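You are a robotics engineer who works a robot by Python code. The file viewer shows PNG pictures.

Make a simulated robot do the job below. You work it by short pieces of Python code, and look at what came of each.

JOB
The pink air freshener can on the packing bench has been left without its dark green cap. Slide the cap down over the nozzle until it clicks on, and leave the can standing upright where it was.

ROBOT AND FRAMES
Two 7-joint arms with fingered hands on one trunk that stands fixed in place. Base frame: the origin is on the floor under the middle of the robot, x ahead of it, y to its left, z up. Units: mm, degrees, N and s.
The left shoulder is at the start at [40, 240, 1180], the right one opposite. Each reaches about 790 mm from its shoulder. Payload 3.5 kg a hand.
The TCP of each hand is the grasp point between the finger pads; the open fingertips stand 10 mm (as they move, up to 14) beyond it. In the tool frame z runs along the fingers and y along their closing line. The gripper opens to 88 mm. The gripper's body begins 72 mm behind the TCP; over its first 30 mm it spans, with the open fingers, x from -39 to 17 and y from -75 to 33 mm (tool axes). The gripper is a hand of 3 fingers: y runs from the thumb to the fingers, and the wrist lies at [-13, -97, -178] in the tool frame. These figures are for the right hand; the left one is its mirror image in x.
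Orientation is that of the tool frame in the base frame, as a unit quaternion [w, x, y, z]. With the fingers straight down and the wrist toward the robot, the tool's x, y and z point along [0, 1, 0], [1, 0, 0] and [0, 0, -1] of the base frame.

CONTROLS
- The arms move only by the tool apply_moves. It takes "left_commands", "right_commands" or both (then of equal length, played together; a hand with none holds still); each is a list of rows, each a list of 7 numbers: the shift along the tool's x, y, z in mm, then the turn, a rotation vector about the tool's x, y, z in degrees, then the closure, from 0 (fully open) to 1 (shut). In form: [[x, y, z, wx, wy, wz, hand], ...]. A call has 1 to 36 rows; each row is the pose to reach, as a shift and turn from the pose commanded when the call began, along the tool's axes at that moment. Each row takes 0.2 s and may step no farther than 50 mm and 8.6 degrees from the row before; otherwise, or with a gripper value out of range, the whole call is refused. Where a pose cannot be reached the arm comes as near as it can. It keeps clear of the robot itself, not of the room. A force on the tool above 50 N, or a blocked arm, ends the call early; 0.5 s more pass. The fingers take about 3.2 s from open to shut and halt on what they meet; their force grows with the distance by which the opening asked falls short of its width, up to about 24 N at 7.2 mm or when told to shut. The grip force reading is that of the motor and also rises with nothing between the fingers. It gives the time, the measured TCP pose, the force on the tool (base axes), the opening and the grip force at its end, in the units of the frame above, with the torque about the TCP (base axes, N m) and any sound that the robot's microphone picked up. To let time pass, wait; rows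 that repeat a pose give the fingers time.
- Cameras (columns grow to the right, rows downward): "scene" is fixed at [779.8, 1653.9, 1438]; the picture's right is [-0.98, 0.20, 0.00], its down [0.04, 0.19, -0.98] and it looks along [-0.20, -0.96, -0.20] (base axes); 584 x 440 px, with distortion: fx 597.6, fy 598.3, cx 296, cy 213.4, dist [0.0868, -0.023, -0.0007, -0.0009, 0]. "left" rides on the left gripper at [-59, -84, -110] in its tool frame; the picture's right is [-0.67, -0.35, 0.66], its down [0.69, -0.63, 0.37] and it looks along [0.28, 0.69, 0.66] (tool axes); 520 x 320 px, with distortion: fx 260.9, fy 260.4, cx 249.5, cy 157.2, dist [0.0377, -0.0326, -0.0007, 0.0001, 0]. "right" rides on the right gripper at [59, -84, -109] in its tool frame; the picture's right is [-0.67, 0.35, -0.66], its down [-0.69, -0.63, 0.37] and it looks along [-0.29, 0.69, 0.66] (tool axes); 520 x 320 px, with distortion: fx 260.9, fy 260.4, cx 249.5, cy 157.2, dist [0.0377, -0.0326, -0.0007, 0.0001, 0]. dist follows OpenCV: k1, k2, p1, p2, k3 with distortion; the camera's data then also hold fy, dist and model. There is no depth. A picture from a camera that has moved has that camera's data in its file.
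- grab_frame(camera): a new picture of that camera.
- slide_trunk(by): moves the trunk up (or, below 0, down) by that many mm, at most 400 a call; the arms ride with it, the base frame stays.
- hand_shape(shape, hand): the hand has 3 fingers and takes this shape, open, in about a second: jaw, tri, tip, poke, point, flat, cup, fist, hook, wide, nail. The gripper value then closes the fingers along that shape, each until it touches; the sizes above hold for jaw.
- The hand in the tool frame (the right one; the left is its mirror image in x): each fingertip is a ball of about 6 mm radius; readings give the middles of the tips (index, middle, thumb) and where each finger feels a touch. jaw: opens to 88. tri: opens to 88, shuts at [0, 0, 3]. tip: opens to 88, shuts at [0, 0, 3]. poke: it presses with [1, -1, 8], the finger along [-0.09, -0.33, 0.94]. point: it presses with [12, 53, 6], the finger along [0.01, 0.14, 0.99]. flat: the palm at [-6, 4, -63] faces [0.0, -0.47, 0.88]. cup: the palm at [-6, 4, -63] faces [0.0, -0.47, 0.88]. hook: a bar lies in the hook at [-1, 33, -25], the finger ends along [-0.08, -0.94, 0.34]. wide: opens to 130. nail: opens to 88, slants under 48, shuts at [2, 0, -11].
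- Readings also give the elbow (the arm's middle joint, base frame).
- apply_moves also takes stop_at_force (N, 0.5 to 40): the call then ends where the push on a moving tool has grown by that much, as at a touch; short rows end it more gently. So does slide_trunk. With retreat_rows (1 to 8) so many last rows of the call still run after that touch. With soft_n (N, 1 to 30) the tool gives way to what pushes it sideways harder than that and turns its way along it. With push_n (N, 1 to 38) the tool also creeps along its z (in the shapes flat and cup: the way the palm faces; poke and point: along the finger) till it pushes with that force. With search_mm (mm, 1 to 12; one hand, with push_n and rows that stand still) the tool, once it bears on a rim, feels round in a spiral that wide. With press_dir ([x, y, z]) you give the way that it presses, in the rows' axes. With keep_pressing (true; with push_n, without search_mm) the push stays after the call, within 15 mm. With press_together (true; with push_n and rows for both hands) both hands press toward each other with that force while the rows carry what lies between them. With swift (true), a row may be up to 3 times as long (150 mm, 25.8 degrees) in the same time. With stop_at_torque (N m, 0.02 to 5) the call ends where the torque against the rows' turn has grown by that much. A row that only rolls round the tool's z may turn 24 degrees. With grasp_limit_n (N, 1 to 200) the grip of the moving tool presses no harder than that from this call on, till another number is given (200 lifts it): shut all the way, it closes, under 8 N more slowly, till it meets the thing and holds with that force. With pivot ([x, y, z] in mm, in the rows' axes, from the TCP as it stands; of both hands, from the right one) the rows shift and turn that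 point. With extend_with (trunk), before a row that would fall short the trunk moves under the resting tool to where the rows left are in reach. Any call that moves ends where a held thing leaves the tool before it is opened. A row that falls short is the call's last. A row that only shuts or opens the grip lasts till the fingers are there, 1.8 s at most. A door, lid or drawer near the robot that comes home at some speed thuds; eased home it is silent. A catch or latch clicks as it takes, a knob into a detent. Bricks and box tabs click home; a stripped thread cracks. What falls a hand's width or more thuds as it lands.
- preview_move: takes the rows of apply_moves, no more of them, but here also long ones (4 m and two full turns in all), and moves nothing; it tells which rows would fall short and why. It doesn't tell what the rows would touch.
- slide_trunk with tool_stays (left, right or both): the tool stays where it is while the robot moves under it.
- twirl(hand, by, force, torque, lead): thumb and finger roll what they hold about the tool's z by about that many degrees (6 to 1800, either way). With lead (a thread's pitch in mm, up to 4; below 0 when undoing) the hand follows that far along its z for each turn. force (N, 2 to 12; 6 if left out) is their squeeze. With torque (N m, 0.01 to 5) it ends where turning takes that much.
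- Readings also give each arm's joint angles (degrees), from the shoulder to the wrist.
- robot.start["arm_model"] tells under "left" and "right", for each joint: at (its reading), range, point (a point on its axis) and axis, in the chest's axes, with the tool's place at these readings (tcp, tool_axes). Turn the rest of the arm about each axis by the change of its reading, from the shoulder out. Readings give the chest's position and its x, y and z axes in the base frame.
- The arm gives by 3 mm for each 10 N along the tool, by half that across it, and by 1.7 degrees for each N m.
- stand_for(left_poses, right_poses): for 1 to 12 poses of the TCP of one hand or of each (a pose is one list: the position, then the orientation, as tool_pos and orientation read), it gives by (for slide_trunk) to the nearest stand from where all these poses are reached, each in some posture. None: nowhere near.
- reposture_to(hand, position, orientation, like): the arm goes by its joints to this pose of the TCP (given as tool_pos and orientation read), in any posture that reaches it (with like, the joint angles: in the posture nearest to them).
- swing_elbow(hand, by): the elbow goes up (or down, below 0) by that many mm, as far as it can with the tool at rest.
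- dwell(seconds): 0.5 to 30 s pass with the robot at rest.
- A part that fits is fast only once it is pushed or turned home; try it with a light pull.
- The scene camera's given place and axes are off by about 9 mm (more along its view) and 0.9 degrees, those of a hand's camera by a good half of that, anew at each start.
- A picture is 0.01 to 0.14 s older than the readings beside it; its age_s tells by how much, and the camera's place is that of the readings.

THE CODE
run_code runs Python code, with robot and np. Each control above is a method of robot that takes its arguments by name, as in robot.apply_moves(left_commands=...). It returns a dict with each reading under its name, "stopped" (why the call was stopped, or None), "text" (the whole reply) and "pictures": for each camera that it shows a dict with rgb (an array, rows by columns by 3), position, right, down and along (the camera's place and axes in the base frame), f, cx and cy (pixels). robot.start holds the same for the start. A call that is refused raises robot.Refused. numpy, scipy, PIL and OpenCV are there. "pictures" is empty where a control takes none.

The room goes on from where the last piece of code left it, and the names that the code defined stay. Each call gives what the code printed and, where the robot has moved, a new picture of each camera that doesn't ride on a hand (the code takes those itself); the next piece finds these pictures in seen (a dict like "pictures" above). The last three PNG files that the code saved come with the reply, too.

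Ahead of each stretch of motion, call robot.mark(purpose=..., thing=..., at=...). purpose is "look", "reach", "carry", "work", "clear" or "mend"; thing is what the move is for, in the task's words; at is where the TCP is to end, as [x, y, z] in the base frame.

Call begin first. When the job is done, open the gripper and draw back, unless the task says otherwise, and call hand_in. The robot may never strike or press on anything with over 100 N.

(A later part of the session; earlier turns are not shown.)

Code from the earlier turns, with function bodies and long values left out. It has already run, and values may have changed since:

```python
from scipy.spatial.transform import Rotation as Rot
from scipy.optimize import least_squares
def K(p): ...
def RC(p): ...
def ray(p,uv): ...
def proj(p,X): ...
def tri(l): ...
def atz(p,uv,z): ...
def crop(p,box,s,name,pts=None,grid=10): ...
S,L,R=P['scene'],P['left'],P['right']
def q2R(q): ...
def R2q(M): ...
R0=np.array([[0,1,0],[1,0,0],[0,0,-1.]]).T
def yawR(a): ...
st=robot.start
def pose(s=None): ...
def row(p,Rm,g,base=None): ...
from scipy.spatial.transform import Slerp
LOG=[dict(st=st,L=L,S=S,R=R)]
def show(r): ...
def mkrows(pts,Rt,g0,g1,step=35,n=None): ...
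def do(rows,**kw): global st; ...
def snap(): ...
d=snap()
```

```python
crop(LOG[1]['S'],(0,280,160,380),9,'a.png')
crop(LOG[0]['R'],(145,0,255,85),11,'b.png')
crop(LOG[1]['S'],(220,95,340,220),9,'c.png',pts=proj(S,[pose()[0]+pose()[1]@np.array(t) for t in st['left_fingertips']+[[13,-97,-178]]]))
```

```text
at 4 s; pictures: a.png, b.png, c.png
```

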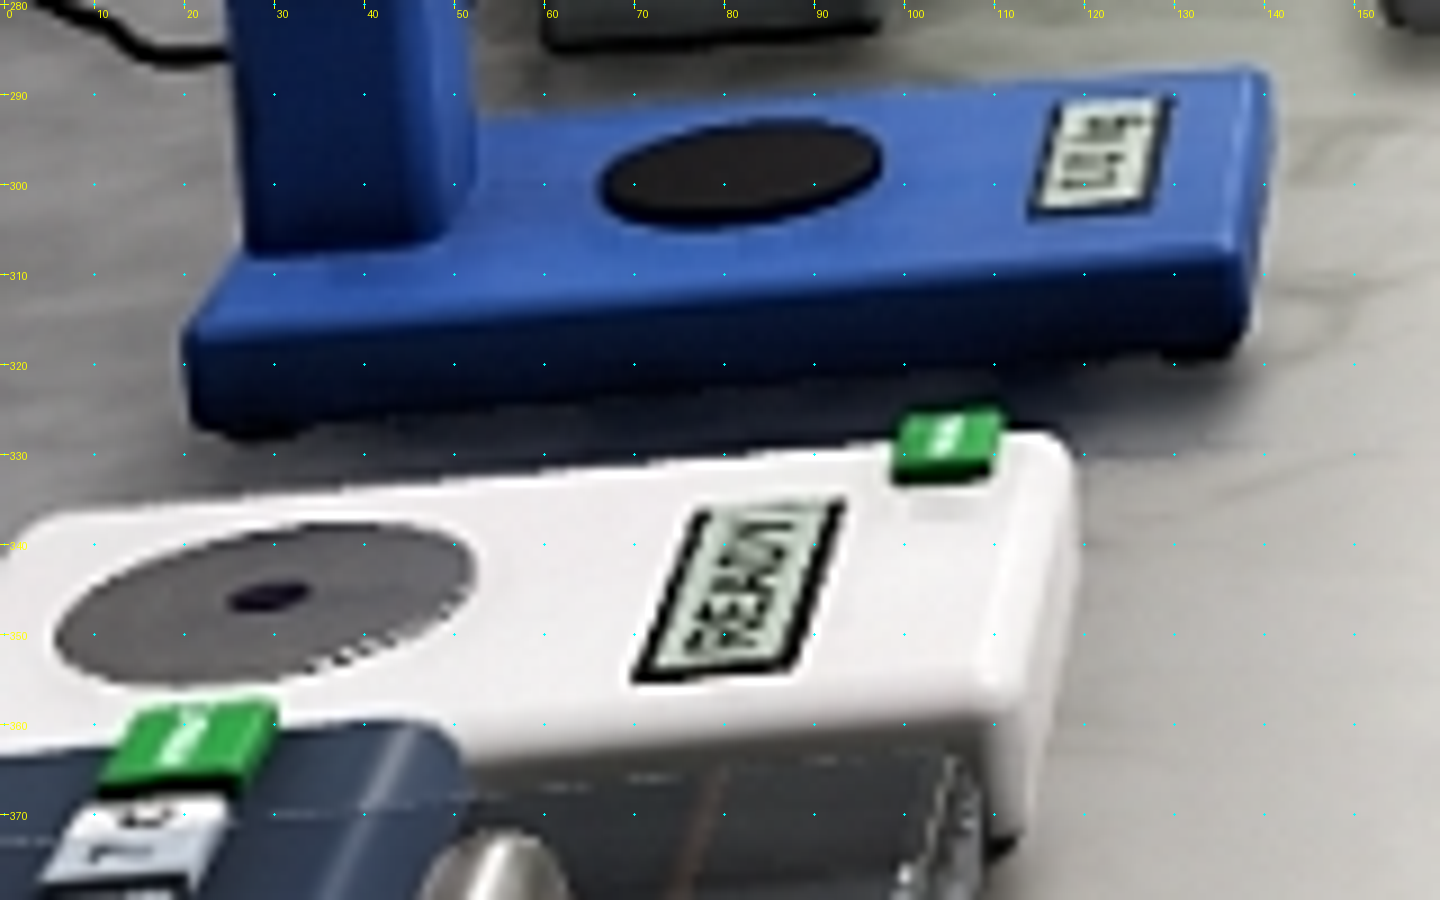

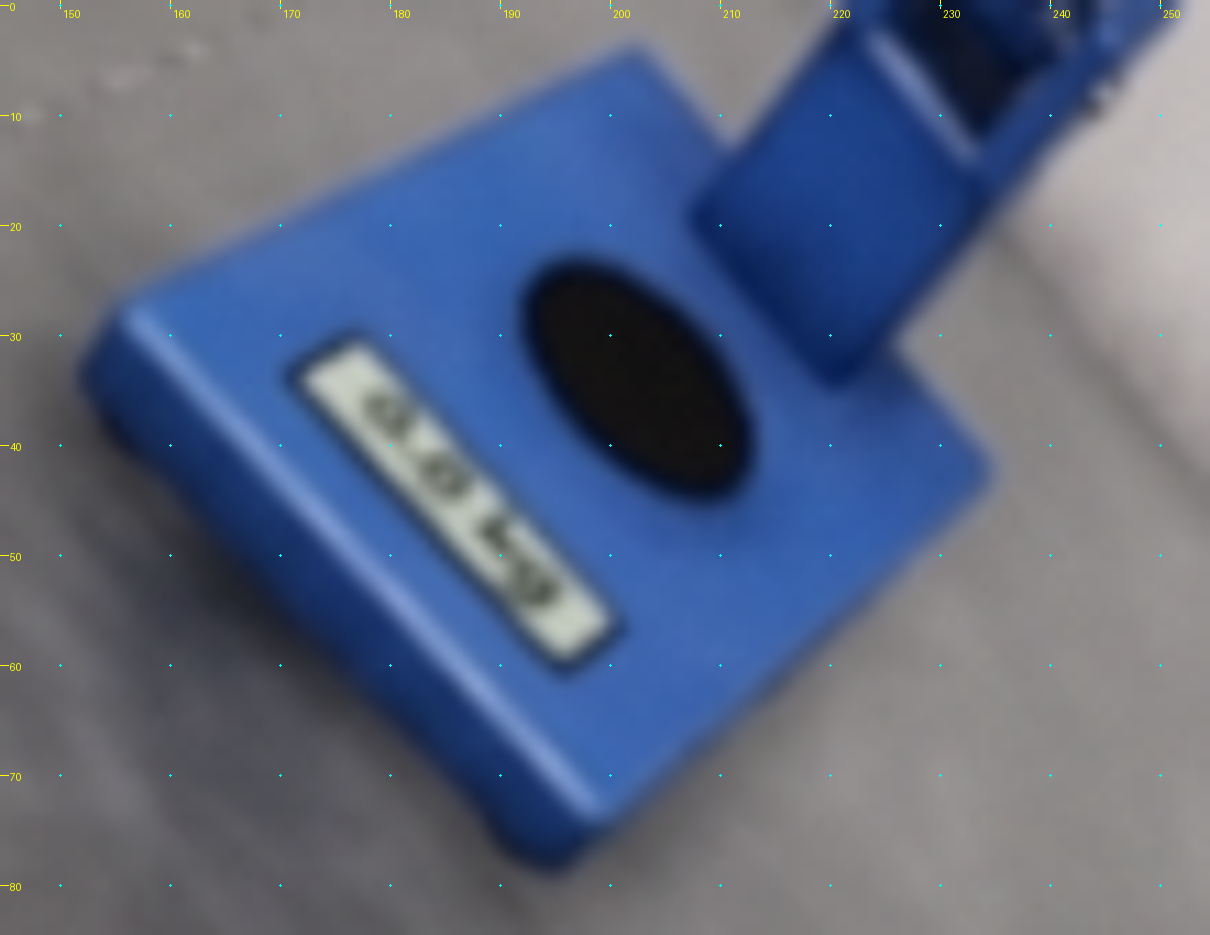

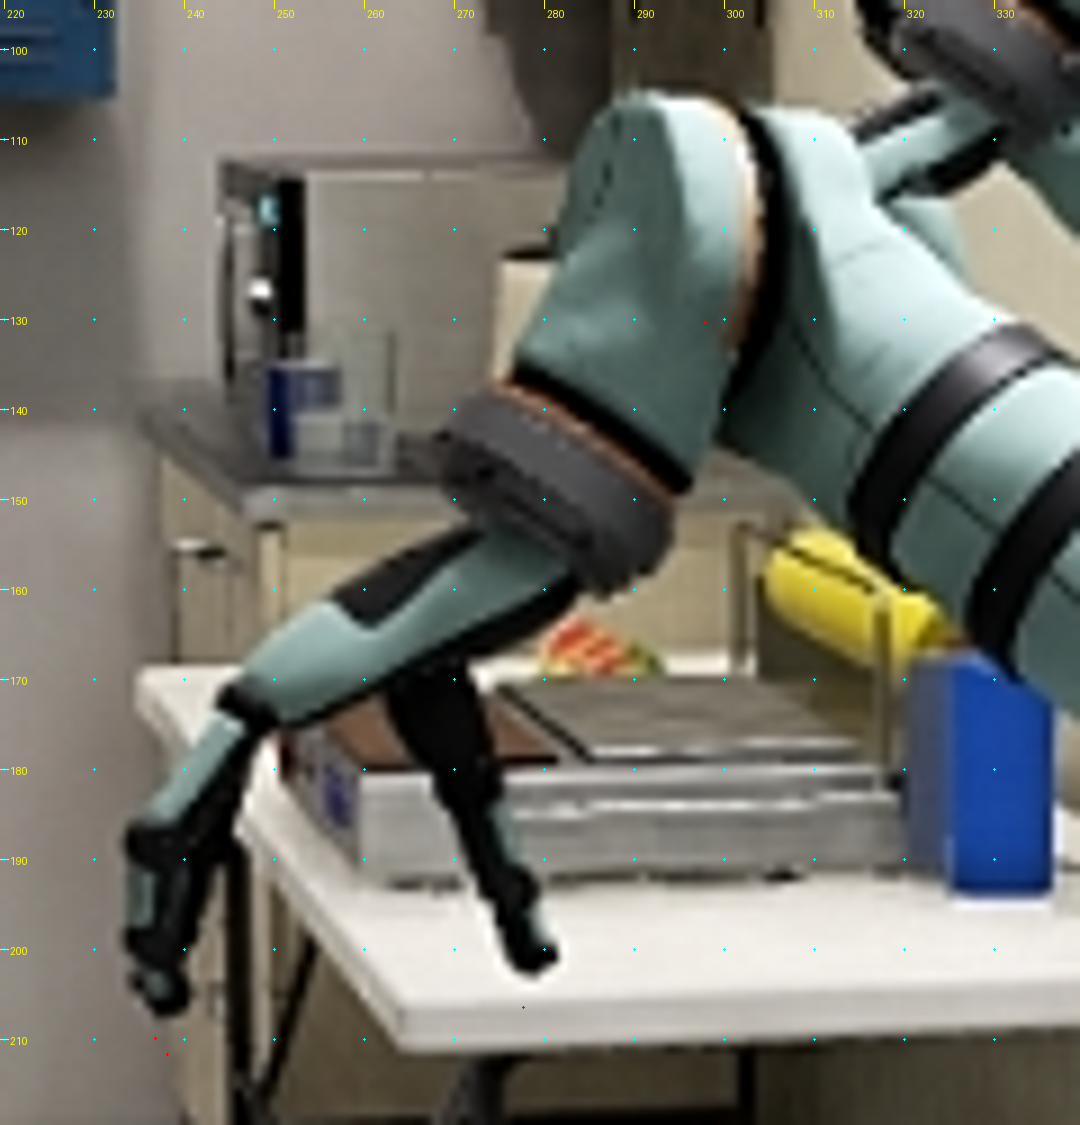

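```python
from scipy.spatial import ConvexHull
from scipy import ndimage as ndi
def fproj(c,X):
    Y=(np.atleast_2d(X)-c['position'])@c['M']; x=Y[:,0]/Y[:,2]; y=Y[:,1]/Y[:,2]
    k1,k2,p1,p2,k3=c['dist']; r2=x*x+y*y; f=1+k1*r2+k2*r2*r2
    return np.c_[c['f']*(x*f+2*p1*x*y+p2*(r2+2*x*x))+c['cx'],c['fy']*(y*f+p1*(r2+2*y*y)+2*p2*x*y)+c['cy']]
def cam(name,V):
    p=LOG[int(name[1:] or 0)][name[0]]; M=RC(p); d=V['c'+name[0]]+V.get('n'+name,0)
    c=dict(p); c['position']=p['position']+M@d[:3]; c['M']=M@Rot.from_rotvec(d[3:],degrees=True).as_matrix()
    c['right'],c['down'],c['along']=c['M'].T
    return c
TH=np.linspace(0,2*np.pi,90,endpoint=False)
def ring(x,y,z,r): return np.c_[x+r*np.cos(TH),y+r*np.sin(TH),np.full(len(TH),z)]
def capshape(V):
    r,h,rt,b=V['capdim']
    return np.vstack([ring(0,0,0,r)]+[ring(0,0,h-b+b*np.sin(a),rt-b+b*np.cos(a)) for a in np.radians([0,30,60,90])])
def hulld(uv,pts):
    e=ConvexHull(uv).equations; return (pts@e[:,:2].T+e[:,2]).max(1)
def edges(c,X,feat,w=3,step=2.,thr=6):
    uv=fproj(c,X);h=uv[ConvexHull(uv).vertices];h=np.vstack([h,h[:1]])
    s=np.r_[0,np.cumsum(np.linalg.norm(np.diff(h,axis=0),axis=1))]
    f=lambda t:np.array([np.interp(t%s[-1],s,h[:,k]) for k in range(2)])
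    out=[];ts=np.arange(-w,w+.01,.1)
    for t in np.arange(0,s[-1],step):
        p=f(t);d=f(t+1)-f(t-1);n=np.array([d[1],-d[0]])/np.linalg.norm(d)
        q=p+ts[:,None]*n
        if q.min()<1 or q[:,0].max()>feat.shape[1]-2 or q[:,1].max()>feat.shape[0]-2: continue
        v=np.array([ndi.map_coordinates(feat[...,k],[q[:,1],q[:,0]],order=3,prefilter=False) for k in range(feat.shape[2])])
        g=np.linalg.norm(np.gradient(v,.1,axis=1),axis=0);i=g.argmax()
        if 0<i<len(ts)-1 and g[i]>thr: out.append(q[i])
    return np.array(out)
PT={'disc':{'L1':(313.5,38.5),'L0':(295.8,23.2),'S':(81.8,298.7),'R0':(202.5,34)},
'A':{'L1':(311.1,74.6),'L0':(298.5,43.5),'S':(114.7,302.7),'R0':(177,30.4)},
'B':{'L1':(316.5,81.5),'L0':(302.4,46.4),'S':(126.7,302.2),'R0':(171.7,33.9)},
'C':{'L1':(356.4,48.2),'L0':(324.5,21.6),'S':(128.7,290.3),'R0':(195.9,59.7)},
'D':{'L1':(349.4,41.4),'L0':(319.8,18.9),'S':(117.4,290.6),'R0':(200.2,56.3)},
'dot':{'L1':(213.2,108.8),'L0':(228.4,84.9),'S':(29.3,345.8)},
'gm':{'L0':(326.2,131.8),'R0':(26.6,28.7),'L1':(326.8,256.5)},
'lt':{'L0':(300.7,107.1),'L1':(281.8,243.3)},
'lb':{'L0':(330,134),'R0':(27.3,35.8),'L1':(333.9,256.5)},
'stem':{'S':(198,307.7),'L0':(269.3,118.7),'L1':(246.3,199.8)}}
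def tip(i,h,k):
    s=LOG[i]['st'];return np.array(s[h+'_tool_pos'])+q2R(s[h+'_orientation'])@np.array(s[h+'_fingertips'][k])
KN=[(tip(1,'left',2),(278.2,199.7)),(tip(1,'left',1),(237.5,204.3)),(tip(0,'left',2),(407,149.3)),(tip(0,'left',1),(364,152)),(tip(0,'right',2),(329.7,145.5))]
V={'cL':np.zeros(6),'cR':np.zeros(6),'cS':np.zeros(6),'nL0':np.zeros(6),'nL1':np.zeros(6),'cap':np.array([690,262,900.]),'capdim':np.array([28,52,28,3.]),'can':np.array([640,355,1060,28.5,1092])}
for k,o in PT.items(): V['p'+k]=tri([(cam(n,V),uv) for n,uv in o.items()])[0]
def px(box,s,l): return np.array(l,float)/s+np.array(box)-.5
CAPE={'L1':px((230,140),8,[(1020,87),(900,136),(848,250),(885,345),(980,415),(1100,466),(1215,420),(1268,315),(1235,238),(1150,152)]),
'L0':px((260,60),11,[(870,110),(760,165),(704,265),(735,335),(800,410),(890,463),(1000,410),(1049,320),(1000,220),(940,135)]),
'R0':px((5,0),10,[(1100,420),(1197,560),(1150,675),(1030,775),(900,725),(829,615),(865,515),(910,410)]),
'S':px((185,235),11,[(310,603),(220,617),(175,660),(400,618),(428,670),(431,780),(432,850),(400,890),(365,899)])}
CANS={'S':px((185,235),11,[(452,300),(457,500),(462,750),(465,1000),(727,290),(731,450),(737,950)]),
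'L0':px((260,60),11,[(480,375),(560,445),(630,512),(740,625),(260,600),(400,710),(520,810)]),
'L1':px((230,140),8,[(420,503),(520,549),(620,594),(700,628),(400,908),(520,931),(650,954)]),
'R0':px((5,0),10,[(158,30),(146,120),(134,230),(620,30),(585,130),(560,200)])}
CANR={'S':px((185,235),11,[(470,280),(520,291),(580,293),(650,287),(700,270)]),
'L0':px((260,60),11,[(440,370),(436,420),(408,475),(360,525),(300,560),(255,568)]),
'L1':px((230,140),8,[(375,505),(405,570),(415,650),(398,735),(360,795),(310,838)])}
NOZ={'S':(237.5,243.6),'L0':(278,89.7)}
EXTRA=[]
def resid(V):
    C={}
    def g(n):
        if n not in C:C[n]=cam(n,V)
        return C[n]
    r={}
    r['prior']=np.r_[V['cL']/[3,3,3,.35,.35,.35],V['cR']/[3,3,3,.35,.35,.35],V['cS']/[5,5,9,.6,.6,.6],(V['capdim'][3]-3)/1,(V['capdim'][0]-V['capdim'][2])/.7]
    r['noise']=np.concatenate([V[k]/[.4,.4,.4,.08,.08,.08] for k in V if k[0]=='n'])
    for k,o in PT.items(): r['p'+k]=np.concatenate([(fproj(g(n),V['p'+k])[0]-uv)/.4 for n,uv in o.items()])
    r['tips']=np.concatenate([(fproj(g('S'),X)[0]-uv)/1.2 for X,uv in KN])
    cs=capshape(V)+V['cap']
    for n,e in CAPE.items(): r['cap'+n]=hulld(fproj(g(n),cs),e)/.4*min(1,np.sqrt(12/len(e)))
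    x,y,z,rr,zn=V['can']
    for n,e in CANS.items(): r['cans'+n]=hulld(fproj(g(n),np.vstack([ring(x,y,z,rr),ring(x,y,V['cap'][2],rr)])),e)/.5
    for n,e in CANR.items(): r['canr'+n]=hulld(fproj(g(n),ring(x,y,z,rr)),e)/.5
    for n,e in NOZ.items(): r['noz'+n]=(fproj(g(n),[x,y,zn])[0]-e)/.6
    for f in EXTRA: r.update(f(V,g))
    return r
def solve(verbose=True):
    global V,SD
    ks=list(V);ix=np.cumsum([0]+[len(V[k]) for k in ks])
    un=lambda x:{k:x[ix[i]:ix[i+1]] for i,k in enumerate(ks)}
    x0=np.concatenate([V[k] for k in ks])
    o=least_squares(lambda x:np.concatenate(list(resid(un(x)).values())),x0,loss='soft_l1',f_scale=2,x_scale='jac',max_nfev=40)
    V=un(o.x);SD=un(np.sqrt(np.diag(np.linalg.pinv(o.jac.T@o.jac))))
    for k in V:
        if k[0] not in 'pn':print(k,V[k].round(2),'+-',SD[k].round(2))
    print({k:round(float(np.sqrt(np.mean(v**2))),2) for k,v in resid(V).items()})
np.set_printoptions(suppress=True,linewidth=160)
solve()
X,e=tri([(cam('L1',V),(306.9,175.6)),(cam('R0',V),(93,18)),(cam('S',V),(196,309))]);print('peach',X,e)
o,d=ray(cam('L1',V),(330,175.6));print(np.linalg.norm(np.cross(X-o,d)))
```

```text
cL [-2.38 -1.42  3.28 -0.16 -0.07  0.19] +- [2.52 1.66 1.88 0.15 0.17 0.16]
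cR [-0.11  4.96 -7.1  -0.63  0.38  0.19] +- [2.4  3.22 2.22 0.26 0.22 0.25]
cS [-1.55  3.93 15.72 -0.52 -0.02 -0.07] +- [4.14 4.26 6.44 0.18 0.17 0.18]
cap [700.23 265.13 898.25] +- [1.76 2.81 2.46]
capdim [27.01 51.02 26.9   2.68] +- [0.32 0.93 0.27 0.96]
can [ 645.98  361.63 1059.99   27.83 1091.87] +- [1.54 2.66 1.81 0.19 1.98]
{'prior': 1.01, 'noise': 0.52, 'pdisc': 0.61, 'pA': 0.36, 'pB': 0.59, 'pC': 0.26, 'pD': 0.61, 'pdot': 0.22, 'pgm': 0.36, 'plt': 0.43, 'plb': 0.41, 'pstem': 0.41, 'tips': 0.31, 'capL1': 0.58, 'capL0': 0.27, 'capR0': 0.56, 'capS': 0.4, 'cansS': 0.21, 'cansL0': 0.54, 'cansL1': 0.59, 'cansR0': 0.87, 'canrS': 0.47, 'canrL0': 0.41, 'canrL1': 0.6, 'nozS': 0.42, 'nozL0': 0.16}
peach [739.86817689 334.27891986 936.99093991] [array([-0.6,  0.1]), array([0.4, 0.4]), array([0.2, 0.1])]
35.86604974092997
at 4 s; pictures: none, as the robot has not moved
```

```python
robot.mark(purpose='reach',thing='dark green cap',at=[700,264,985])
rows=mkrows([(700,264,1090),(700,264,985)],yawR(4),0,0.14,step=40)
print(robot.preview_move(left_commands=rows+[row((700,264,928),yawR(4),.14)])['text'])
do(rows)
d=snap()
c=cam('L2',V)
crop(d['L'],(0,0,520,320),3,'left.png',grid=20,pts=fproj(c,capshape(V)[::3]+V['cap']))
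crop(d['S'],(160,170,340,340),6,'s.png',grid=20)
```

```text
every row is in reach
left fingertips at the last pose, as now bent (base frame): [[750.0, 261.0, 927.0], [750.0, 275.0, 926.0], [650.0, 259.0, 927.0]]
t: 6.3
left_tool_pos: [700.0, 262.7, 983.7]
left_orientation: [0.002, 0.682, 0.732, -0.001]
left_contact_force: [-0.2, 0.0, -0.2]
left_wrist_torque: [-0.01, -0.02, 0.01]
left_gripper_width: 75.8
left_finger_force: 0.1
left_shape: jaw
left_fingertips: [[-4.7, 39.8, 5.0], [9.1, 40.6, 3.8], [-0.4, -38.0, 3.5]]
left_joint angles: [69.3, 39.5, -36.3, 58.7, 67.9, -82.0, 51.6]
left_elbow: [327.7, 354.2, 1116.9]
left joints allow a turn about the tool's z of: [50.0, -60.0]
trunk travel left (down, up): [-259.0, 196.0]
chest position: [4.5, 0.5, 1183.4]
chest axes: [[0.9945, -0.0001, -0.1049], [0.0, 1.0, -0.0009], [0.1049, 0.0009, 0.9945]]
log 2
at 6 s; pictures: scene, left.png, s.png
```

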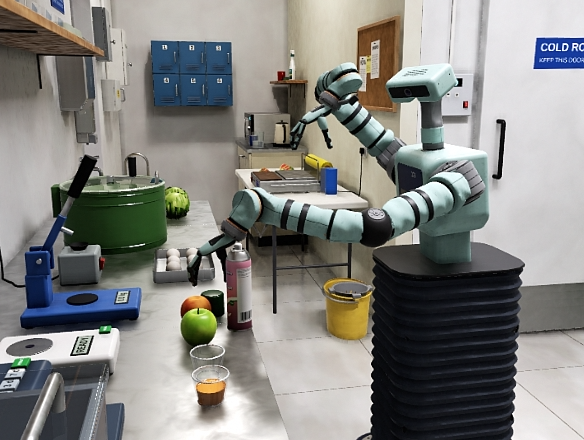

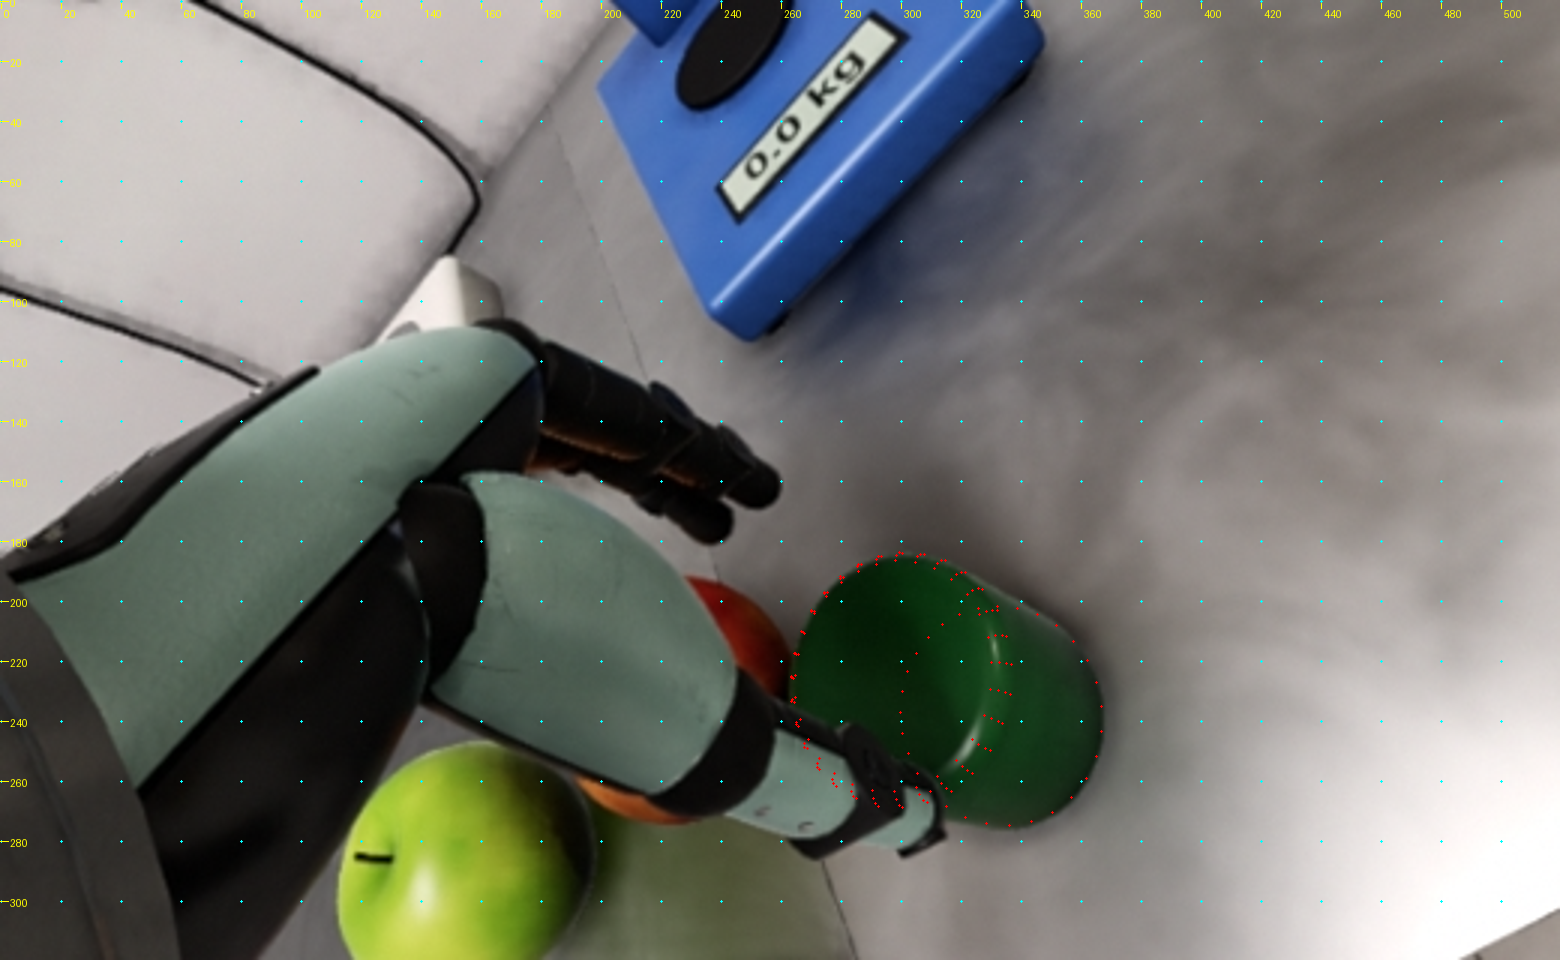

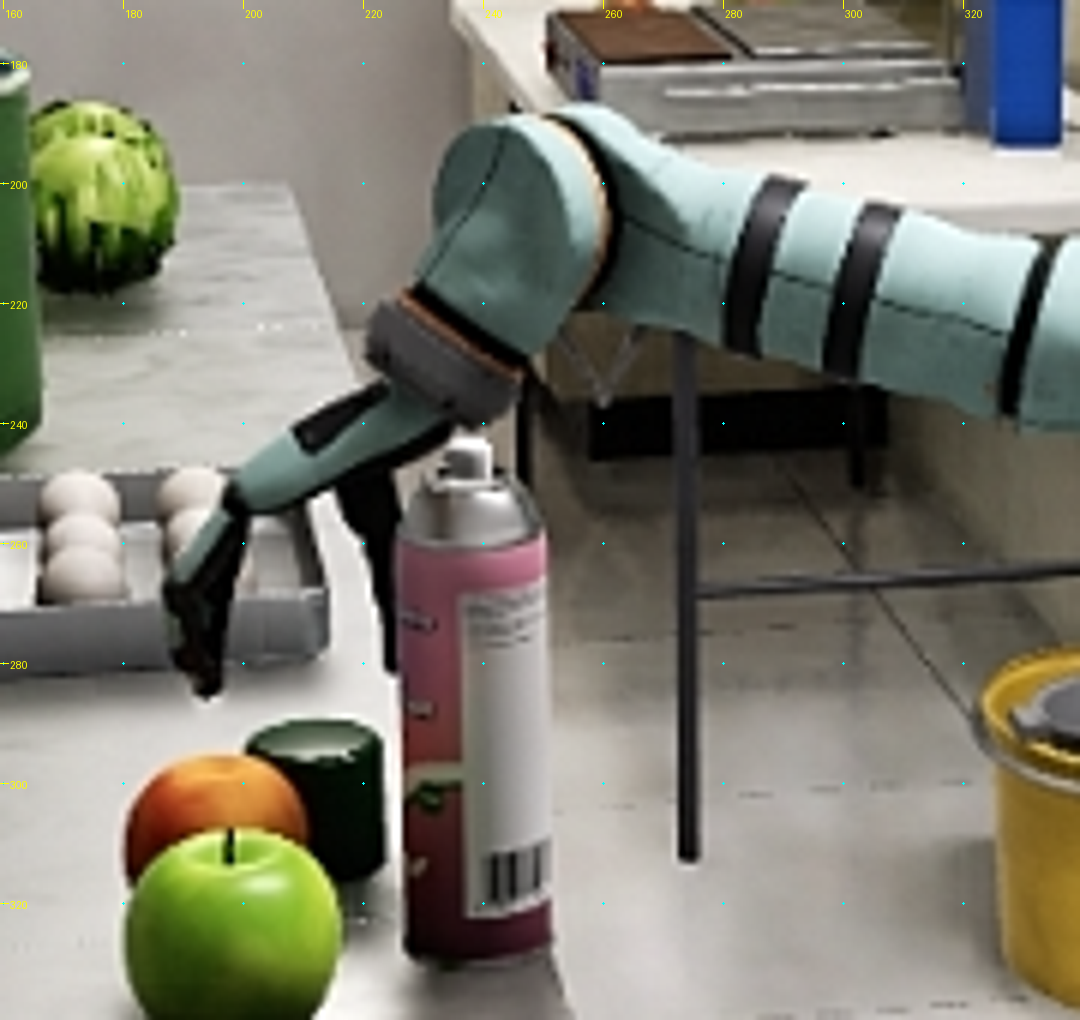

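```python
V['nL2']=np.zeros(6)
im=LOG[2]['L']['rgb'].astype(float)
e=edges(cam('L2',V),capshape(V)+V['cap'],im,thr=4)
e=e[~((e[:,0]<322)&(e[:,1]>230))]
CAPE['L2']=e
for n in ['L0','L1','R0']:
    CAPE[n]=edges(cam(n,V),capshape(V)+V['cap'],LOG[int(n[1])][n[0]]['rgb'].astype(float),w=2,thr=4)
crop(LOG[2]['L'],(220,140,380,300),7,'a.png',pts=e)
crop(LOG[2]['L'],(220,0,320,90),11,'b.png',pts=fproj(cam('L2',V),[V['p'+k] for k in 'ABCD']))
crop(LOG[2]['L'],(100,265,150,305),11,'c.png',pts=fproj(cam('L2',V),[V['pstem']]))
```

```text
at 6 s; pictures: a.png, b.png, c.png
```

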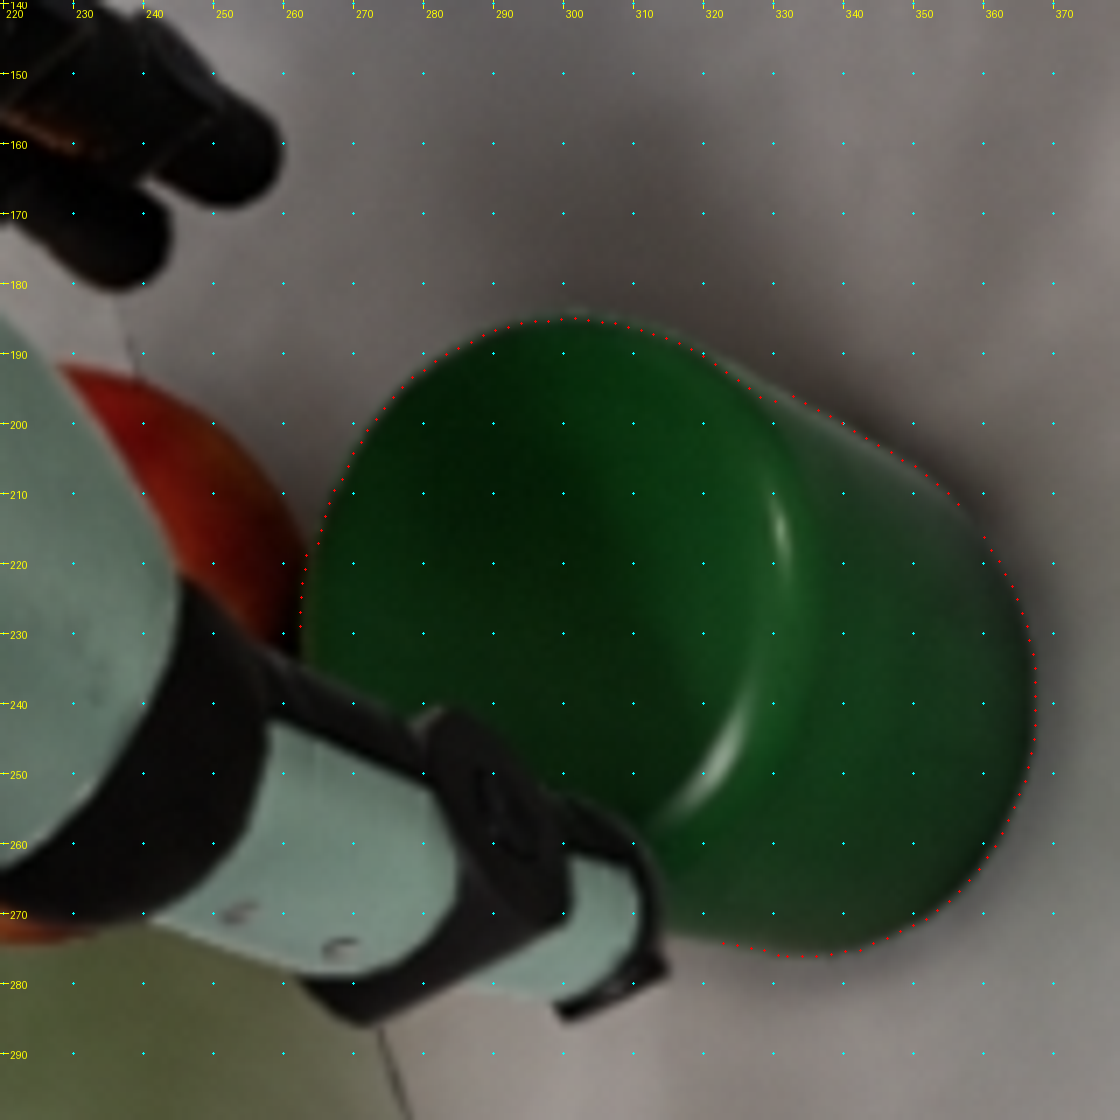

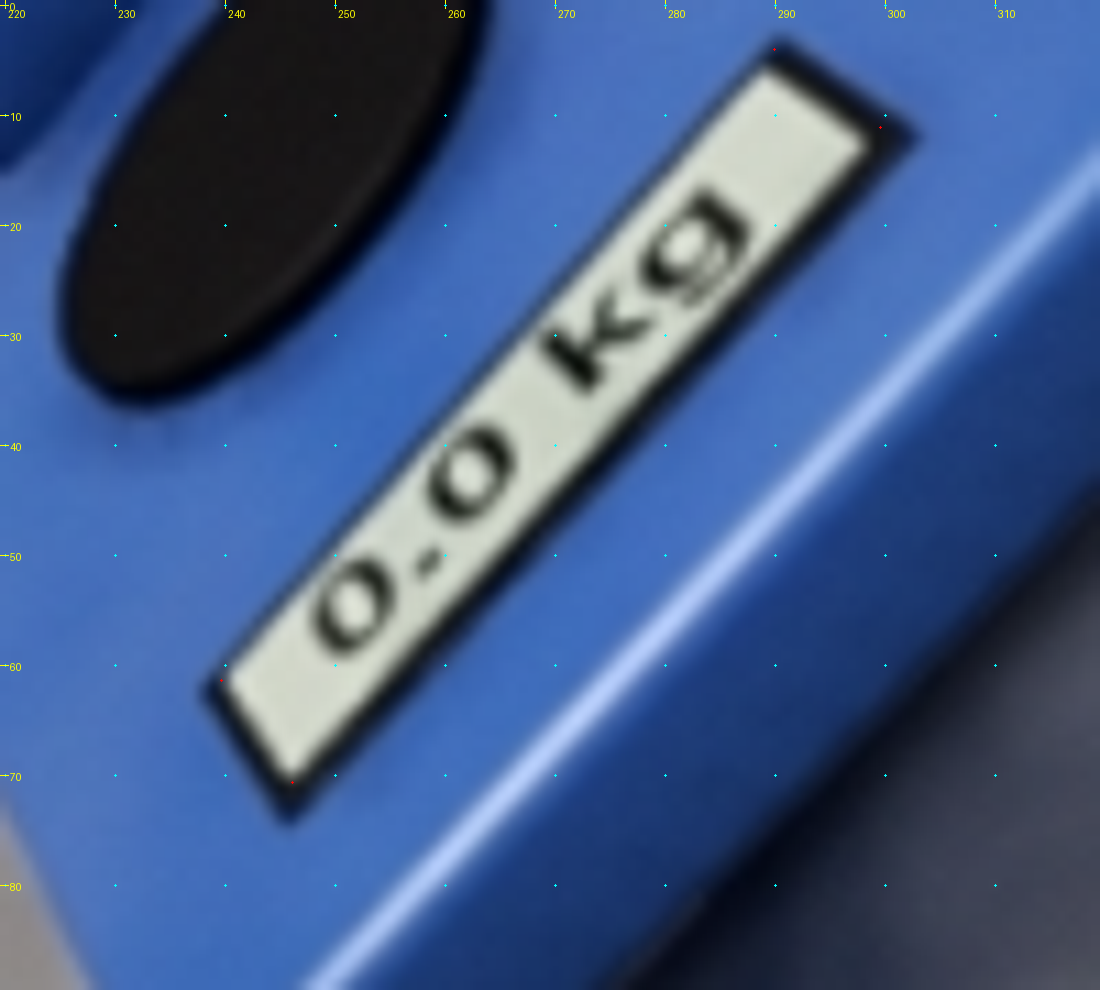

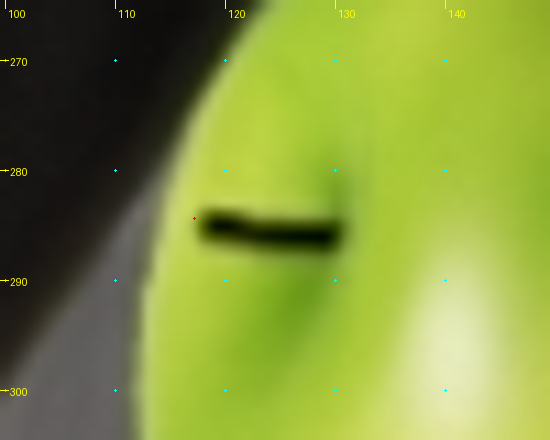

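```python
for k,uv in zip('ABCD',px((220,0),11,[(221,682),(291,785),(874,143),(764,62)])): PT[k]['L2']=uv
PT['stem']['L2']=(118.3,285)
KN.append((tip(2,'left',1),(194,283)))
solve()
```

```text
cL [-1.9  -1.57  3.18 -0.16 -0.11  0.28] +- [2.22 1.47 1.54 0.12 0.13 0.15]
cR [ 0.67  3.89 -7.44 -0.72  0.34  0.13] +- [2.29 2.84 1.99 0.22 0.2  0.24]
cS [-2.24  3.46 14.64 -0.54  0.02 -0.09] +- [4.02 4.01 4.88 0.16 0.16 0.14]
cap [699.95 265.22 897.87] +- [1.38 2.37 1.69]
capdim [27.31 51.31 26.71  2.76] +- [0.21 0.78 0.2  0.93]
can [ 645.79  361.45 1059.85   27.83 1091.75] +- [1.29 2.35 1.44 0.17 1.68]
{'prior': 1.02, 'noise': 0.52, 'pdisc': 0.62, 'pA': 0.44, 'pB': 0.54, 'pC': 0.51, 'pD': 0.67, 'pdot': 0.22, 'pgm': 0.23, 'plt': 0.43, 'plb': 0.44, 'pstem': 0.48, 'tips': 0.31, 'capL1': 0.33, 'capL0': 0.36, 'capR0': 0.51, 'capS': 0.39, 'capL2': 0.4, 'cansS': 0.19, 'cansL0': 0.51, 'cansL1': 0.61, 'cansR0': 0.87, 'canrS': 0.44, 'canrL0': 0.37, 'canrL1': 0.63, 'nozS': 0.41, 'nozL0': 0.18}
at 6 s; pictures: none, as the robot has not moved
```

```python
robot.mark(purpose='reach',thing='dark green cap',at=[699.5,264.3,931])
do(mkrows([(699.5,264.3,931)],yawR(4),.14,.14,step=14),stop_at_force=4)
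if not st['stopped']:
    d=snap()
    do([[0,0,0,0,0,0,.35],[0,0,0,0,0,0,1]],grasp_limit_n=18)
d=snap()
c=cam('L%d'%(len(LOG)-1),V)
crop(d['L'],(160,100,380,320),6,'left.png',grid=20,pts=fproj(c,capshape(V)[::3]+V['cap']))
crop(d['S'],(160,190,320,340),6,'s.png',grid=20)
```

```text
t: 8.8
left_tool_pos: [700.3, 263.7, 932.1]
left_orientation: [-0.001, 0.681, 0.732, 0.002]
left_contact_force: [0.4, 0.1, 0.1]
left_wrist_torque: [-0.03, -0.01, 0.02]
left_gripper_width: 75.8
left_finger_force: 0.1
left_shape: jaw
left_fingertips: [[-5.3, 44.4, 3.2], [9.0, 43.8, 4.5], [-0.2, -44.7, 3.2]]
left_joint angles: [65.6, 37.3, -37.7, 56.0, 63.1, -74.7, 49.4]
left_elbow: [323.9, 349.9, 1094.3]
left joints allow a turn about the tool's z of: [40.0, -60.0]
trunk travel left (down, up): [-259.0, 196.0]
chest position: [4.5, 0.4, 1183.4]
chest axes: [[0.9945, -0.0001, -0.1049], [0.0, 1.0, -0.0008], [0.1049, 0.0008, 0.9945]]
log 3
t: 10.9
left_tool_pos: [700.2, 263.9, 932.2]
left_orientation: [-0.002, 0.681, 0.732, 0.002]
left_contact_force: [0.5, -0.3, 0.3]
left_mean force: [0.1, 0.14, -0.01]
left_wrist_torque: [0.03, -0.01, 0.01]
left_gripper_width: 46.8
left_finger_force: 17.4
left_shape: jaw
left_fingertips: [[-5.9, 30.3, 2.7], [9.1, 30.4, 2.6], [0.0, -31.6, 1.4]]
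left_touch: [[-4.4, 27.0, 3.3], [9.4, 27.2, 2.8], [-0.3, -28.9, 2.3]]
left_joint angles: [65.6, 37.3, -37.7, 56.0, 63.1, -74.8, 49.4]
left_elbow: [323.9, 349.9, 1094.3]
left joints allow a turn about the tool's z of: [40.0, -60.0]
trunk travel left (down, up): [-259.0, 196.0]
chest position: [4.5, 0.4, 1183.4]
chest axes: [[0.9945, -0.0001, -0.1049], [0.0, 1.0, -0.0009], [0.1049, 0.0009, 0.9945]]
log 4
at 11 s; pictures: scene, left.png, s.png
```

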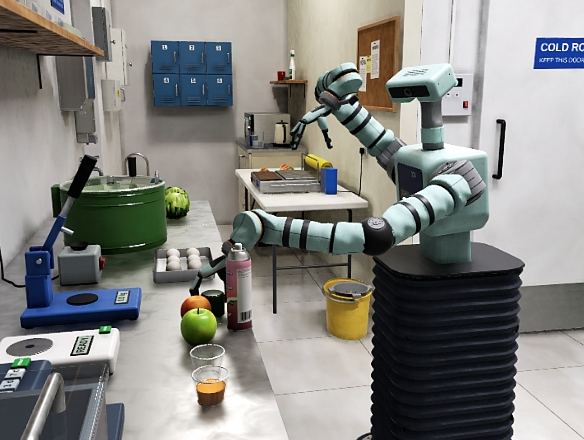

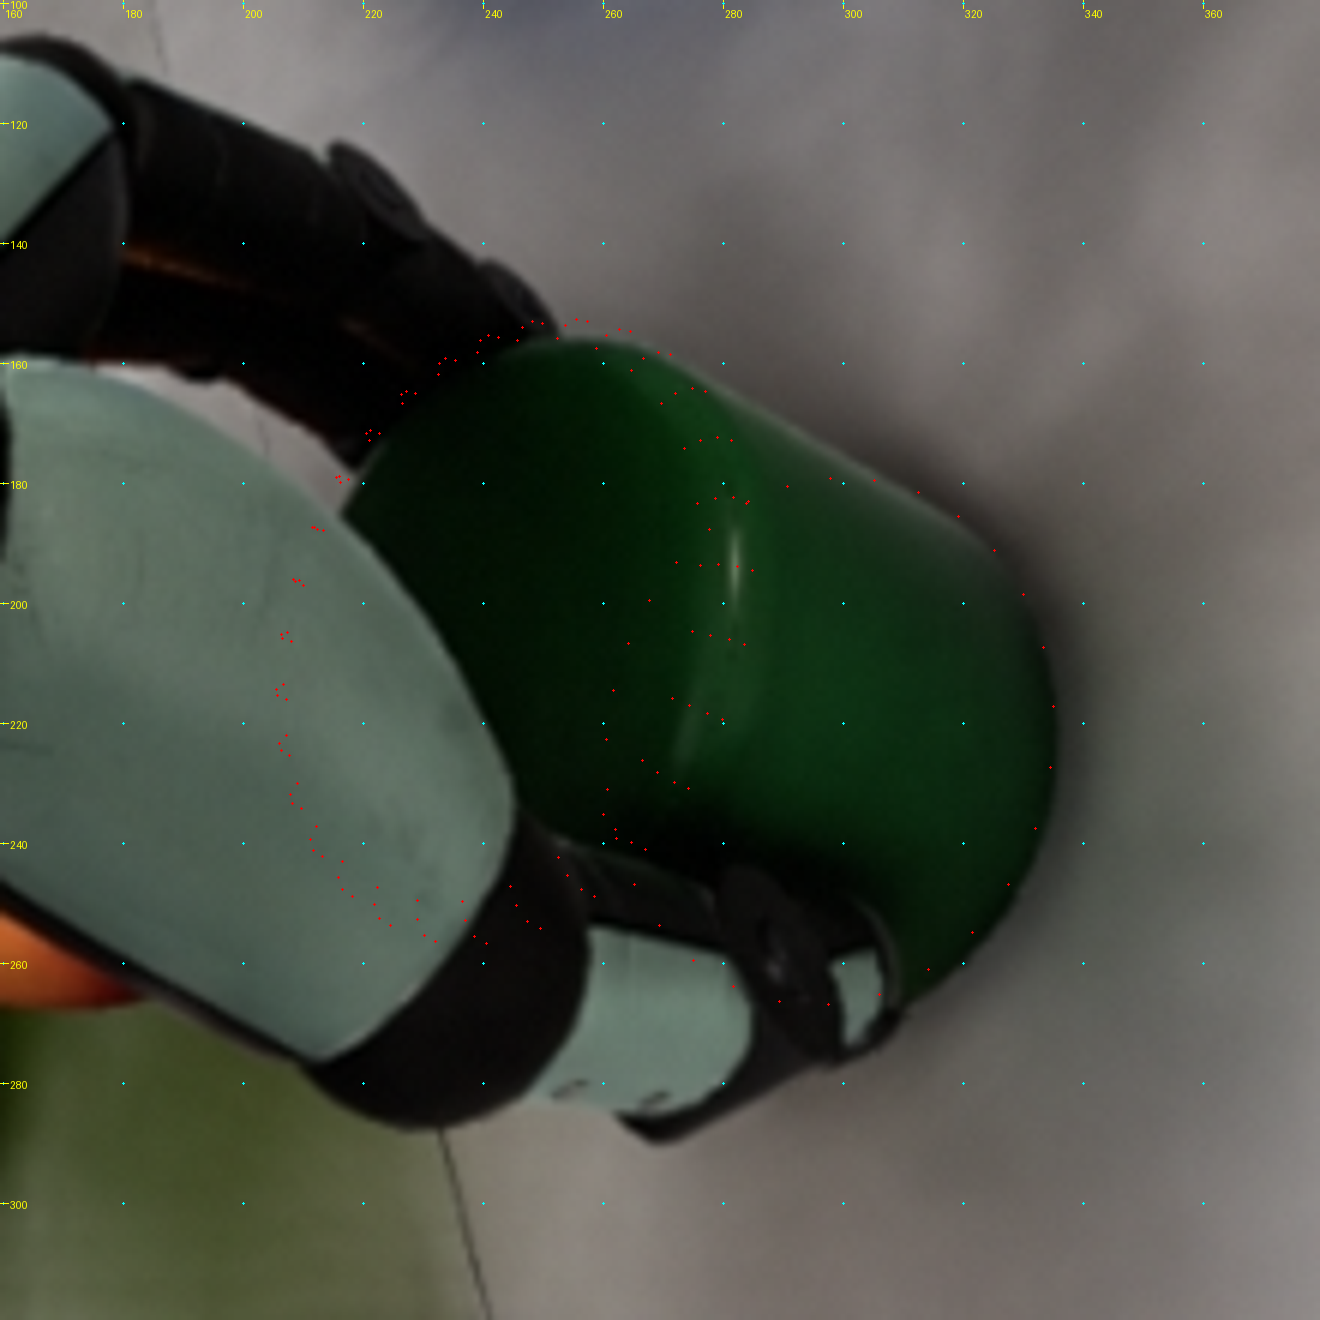

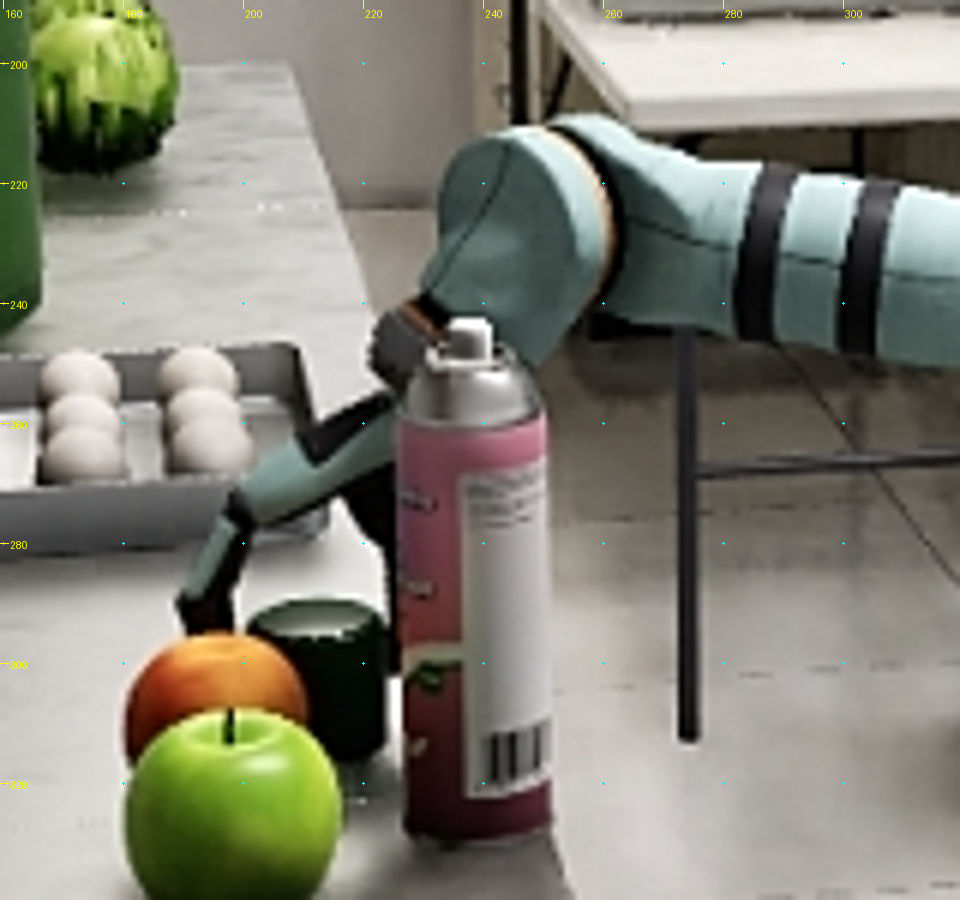

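```python
robot.mark(purpose='carry',thing='dark green cap',at=[647,360.5,1140])
do(mkrows([(700,264,1165),(647,360.5,1165),(647,360.5,1140)],yawR(4),1,1,step=32))
d=snap()
p4,R4=pose(LOG[4]['st']); capT=(capshape(V)+V['cap']-p4)@R4
p,Rm=pose(); X=capT@Rm.T+p
x,y,z,rr,zn=V['can']
X=np.vstack([X[::3],ring(x,y,z,rr)[::2],[[x,y,zn]]])
crop(d['L'],(190,130,460,320),5,'left.png',grid=20,pts=fproj(cam('L5',V),X))
crop(d['S'],(200,180,280,280),12,'s.png',grid=10,pts=fproj(cam('S',V),X))
```

```text
t: 14.5
left_tool_pos: [645.1, 361.6, 1138.5]
left_orientation: [-0.002, 0.681, 0.732, 0.002]
left_contact_force: [-0.6, -0.1, 0.0]
left_wrist_torque: [0.01, 0.03, 0.02]
left_gripper_width: 46.0
left_finger_force: 17.9
left_shape: jaw
left_fingertips: [[-5.9, 30.3, 2.7], [9.1, 30.4, 2.6], [0.0, -31.6, 1.4]]
left_touch: [[-4.1, 27.3, 2.3], [9.6, 26.9, 3.0], [0.6, -29.1, 1.4]]
left_joint angles: [73.7, 56.7, -26.4, 69.4, 88.5, -104.6, 52.8]
left_elbow: [300.2, 419.9, 1181.8]
left joints allow a turn about the tool's z of: [50.0, -90.0]
trunk travel left (down, up): [-259.0, 196.0]
chest position: [4.6, 0.8, 1182.9]
chest axes: [[0.9944, -0.0001, -0.1053], [0.0, 1.0, -0.0012], [0.1053, 0.0012, 0.9944]]
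log 5
at 14 s; pictures: scene, left.png, s.png
```

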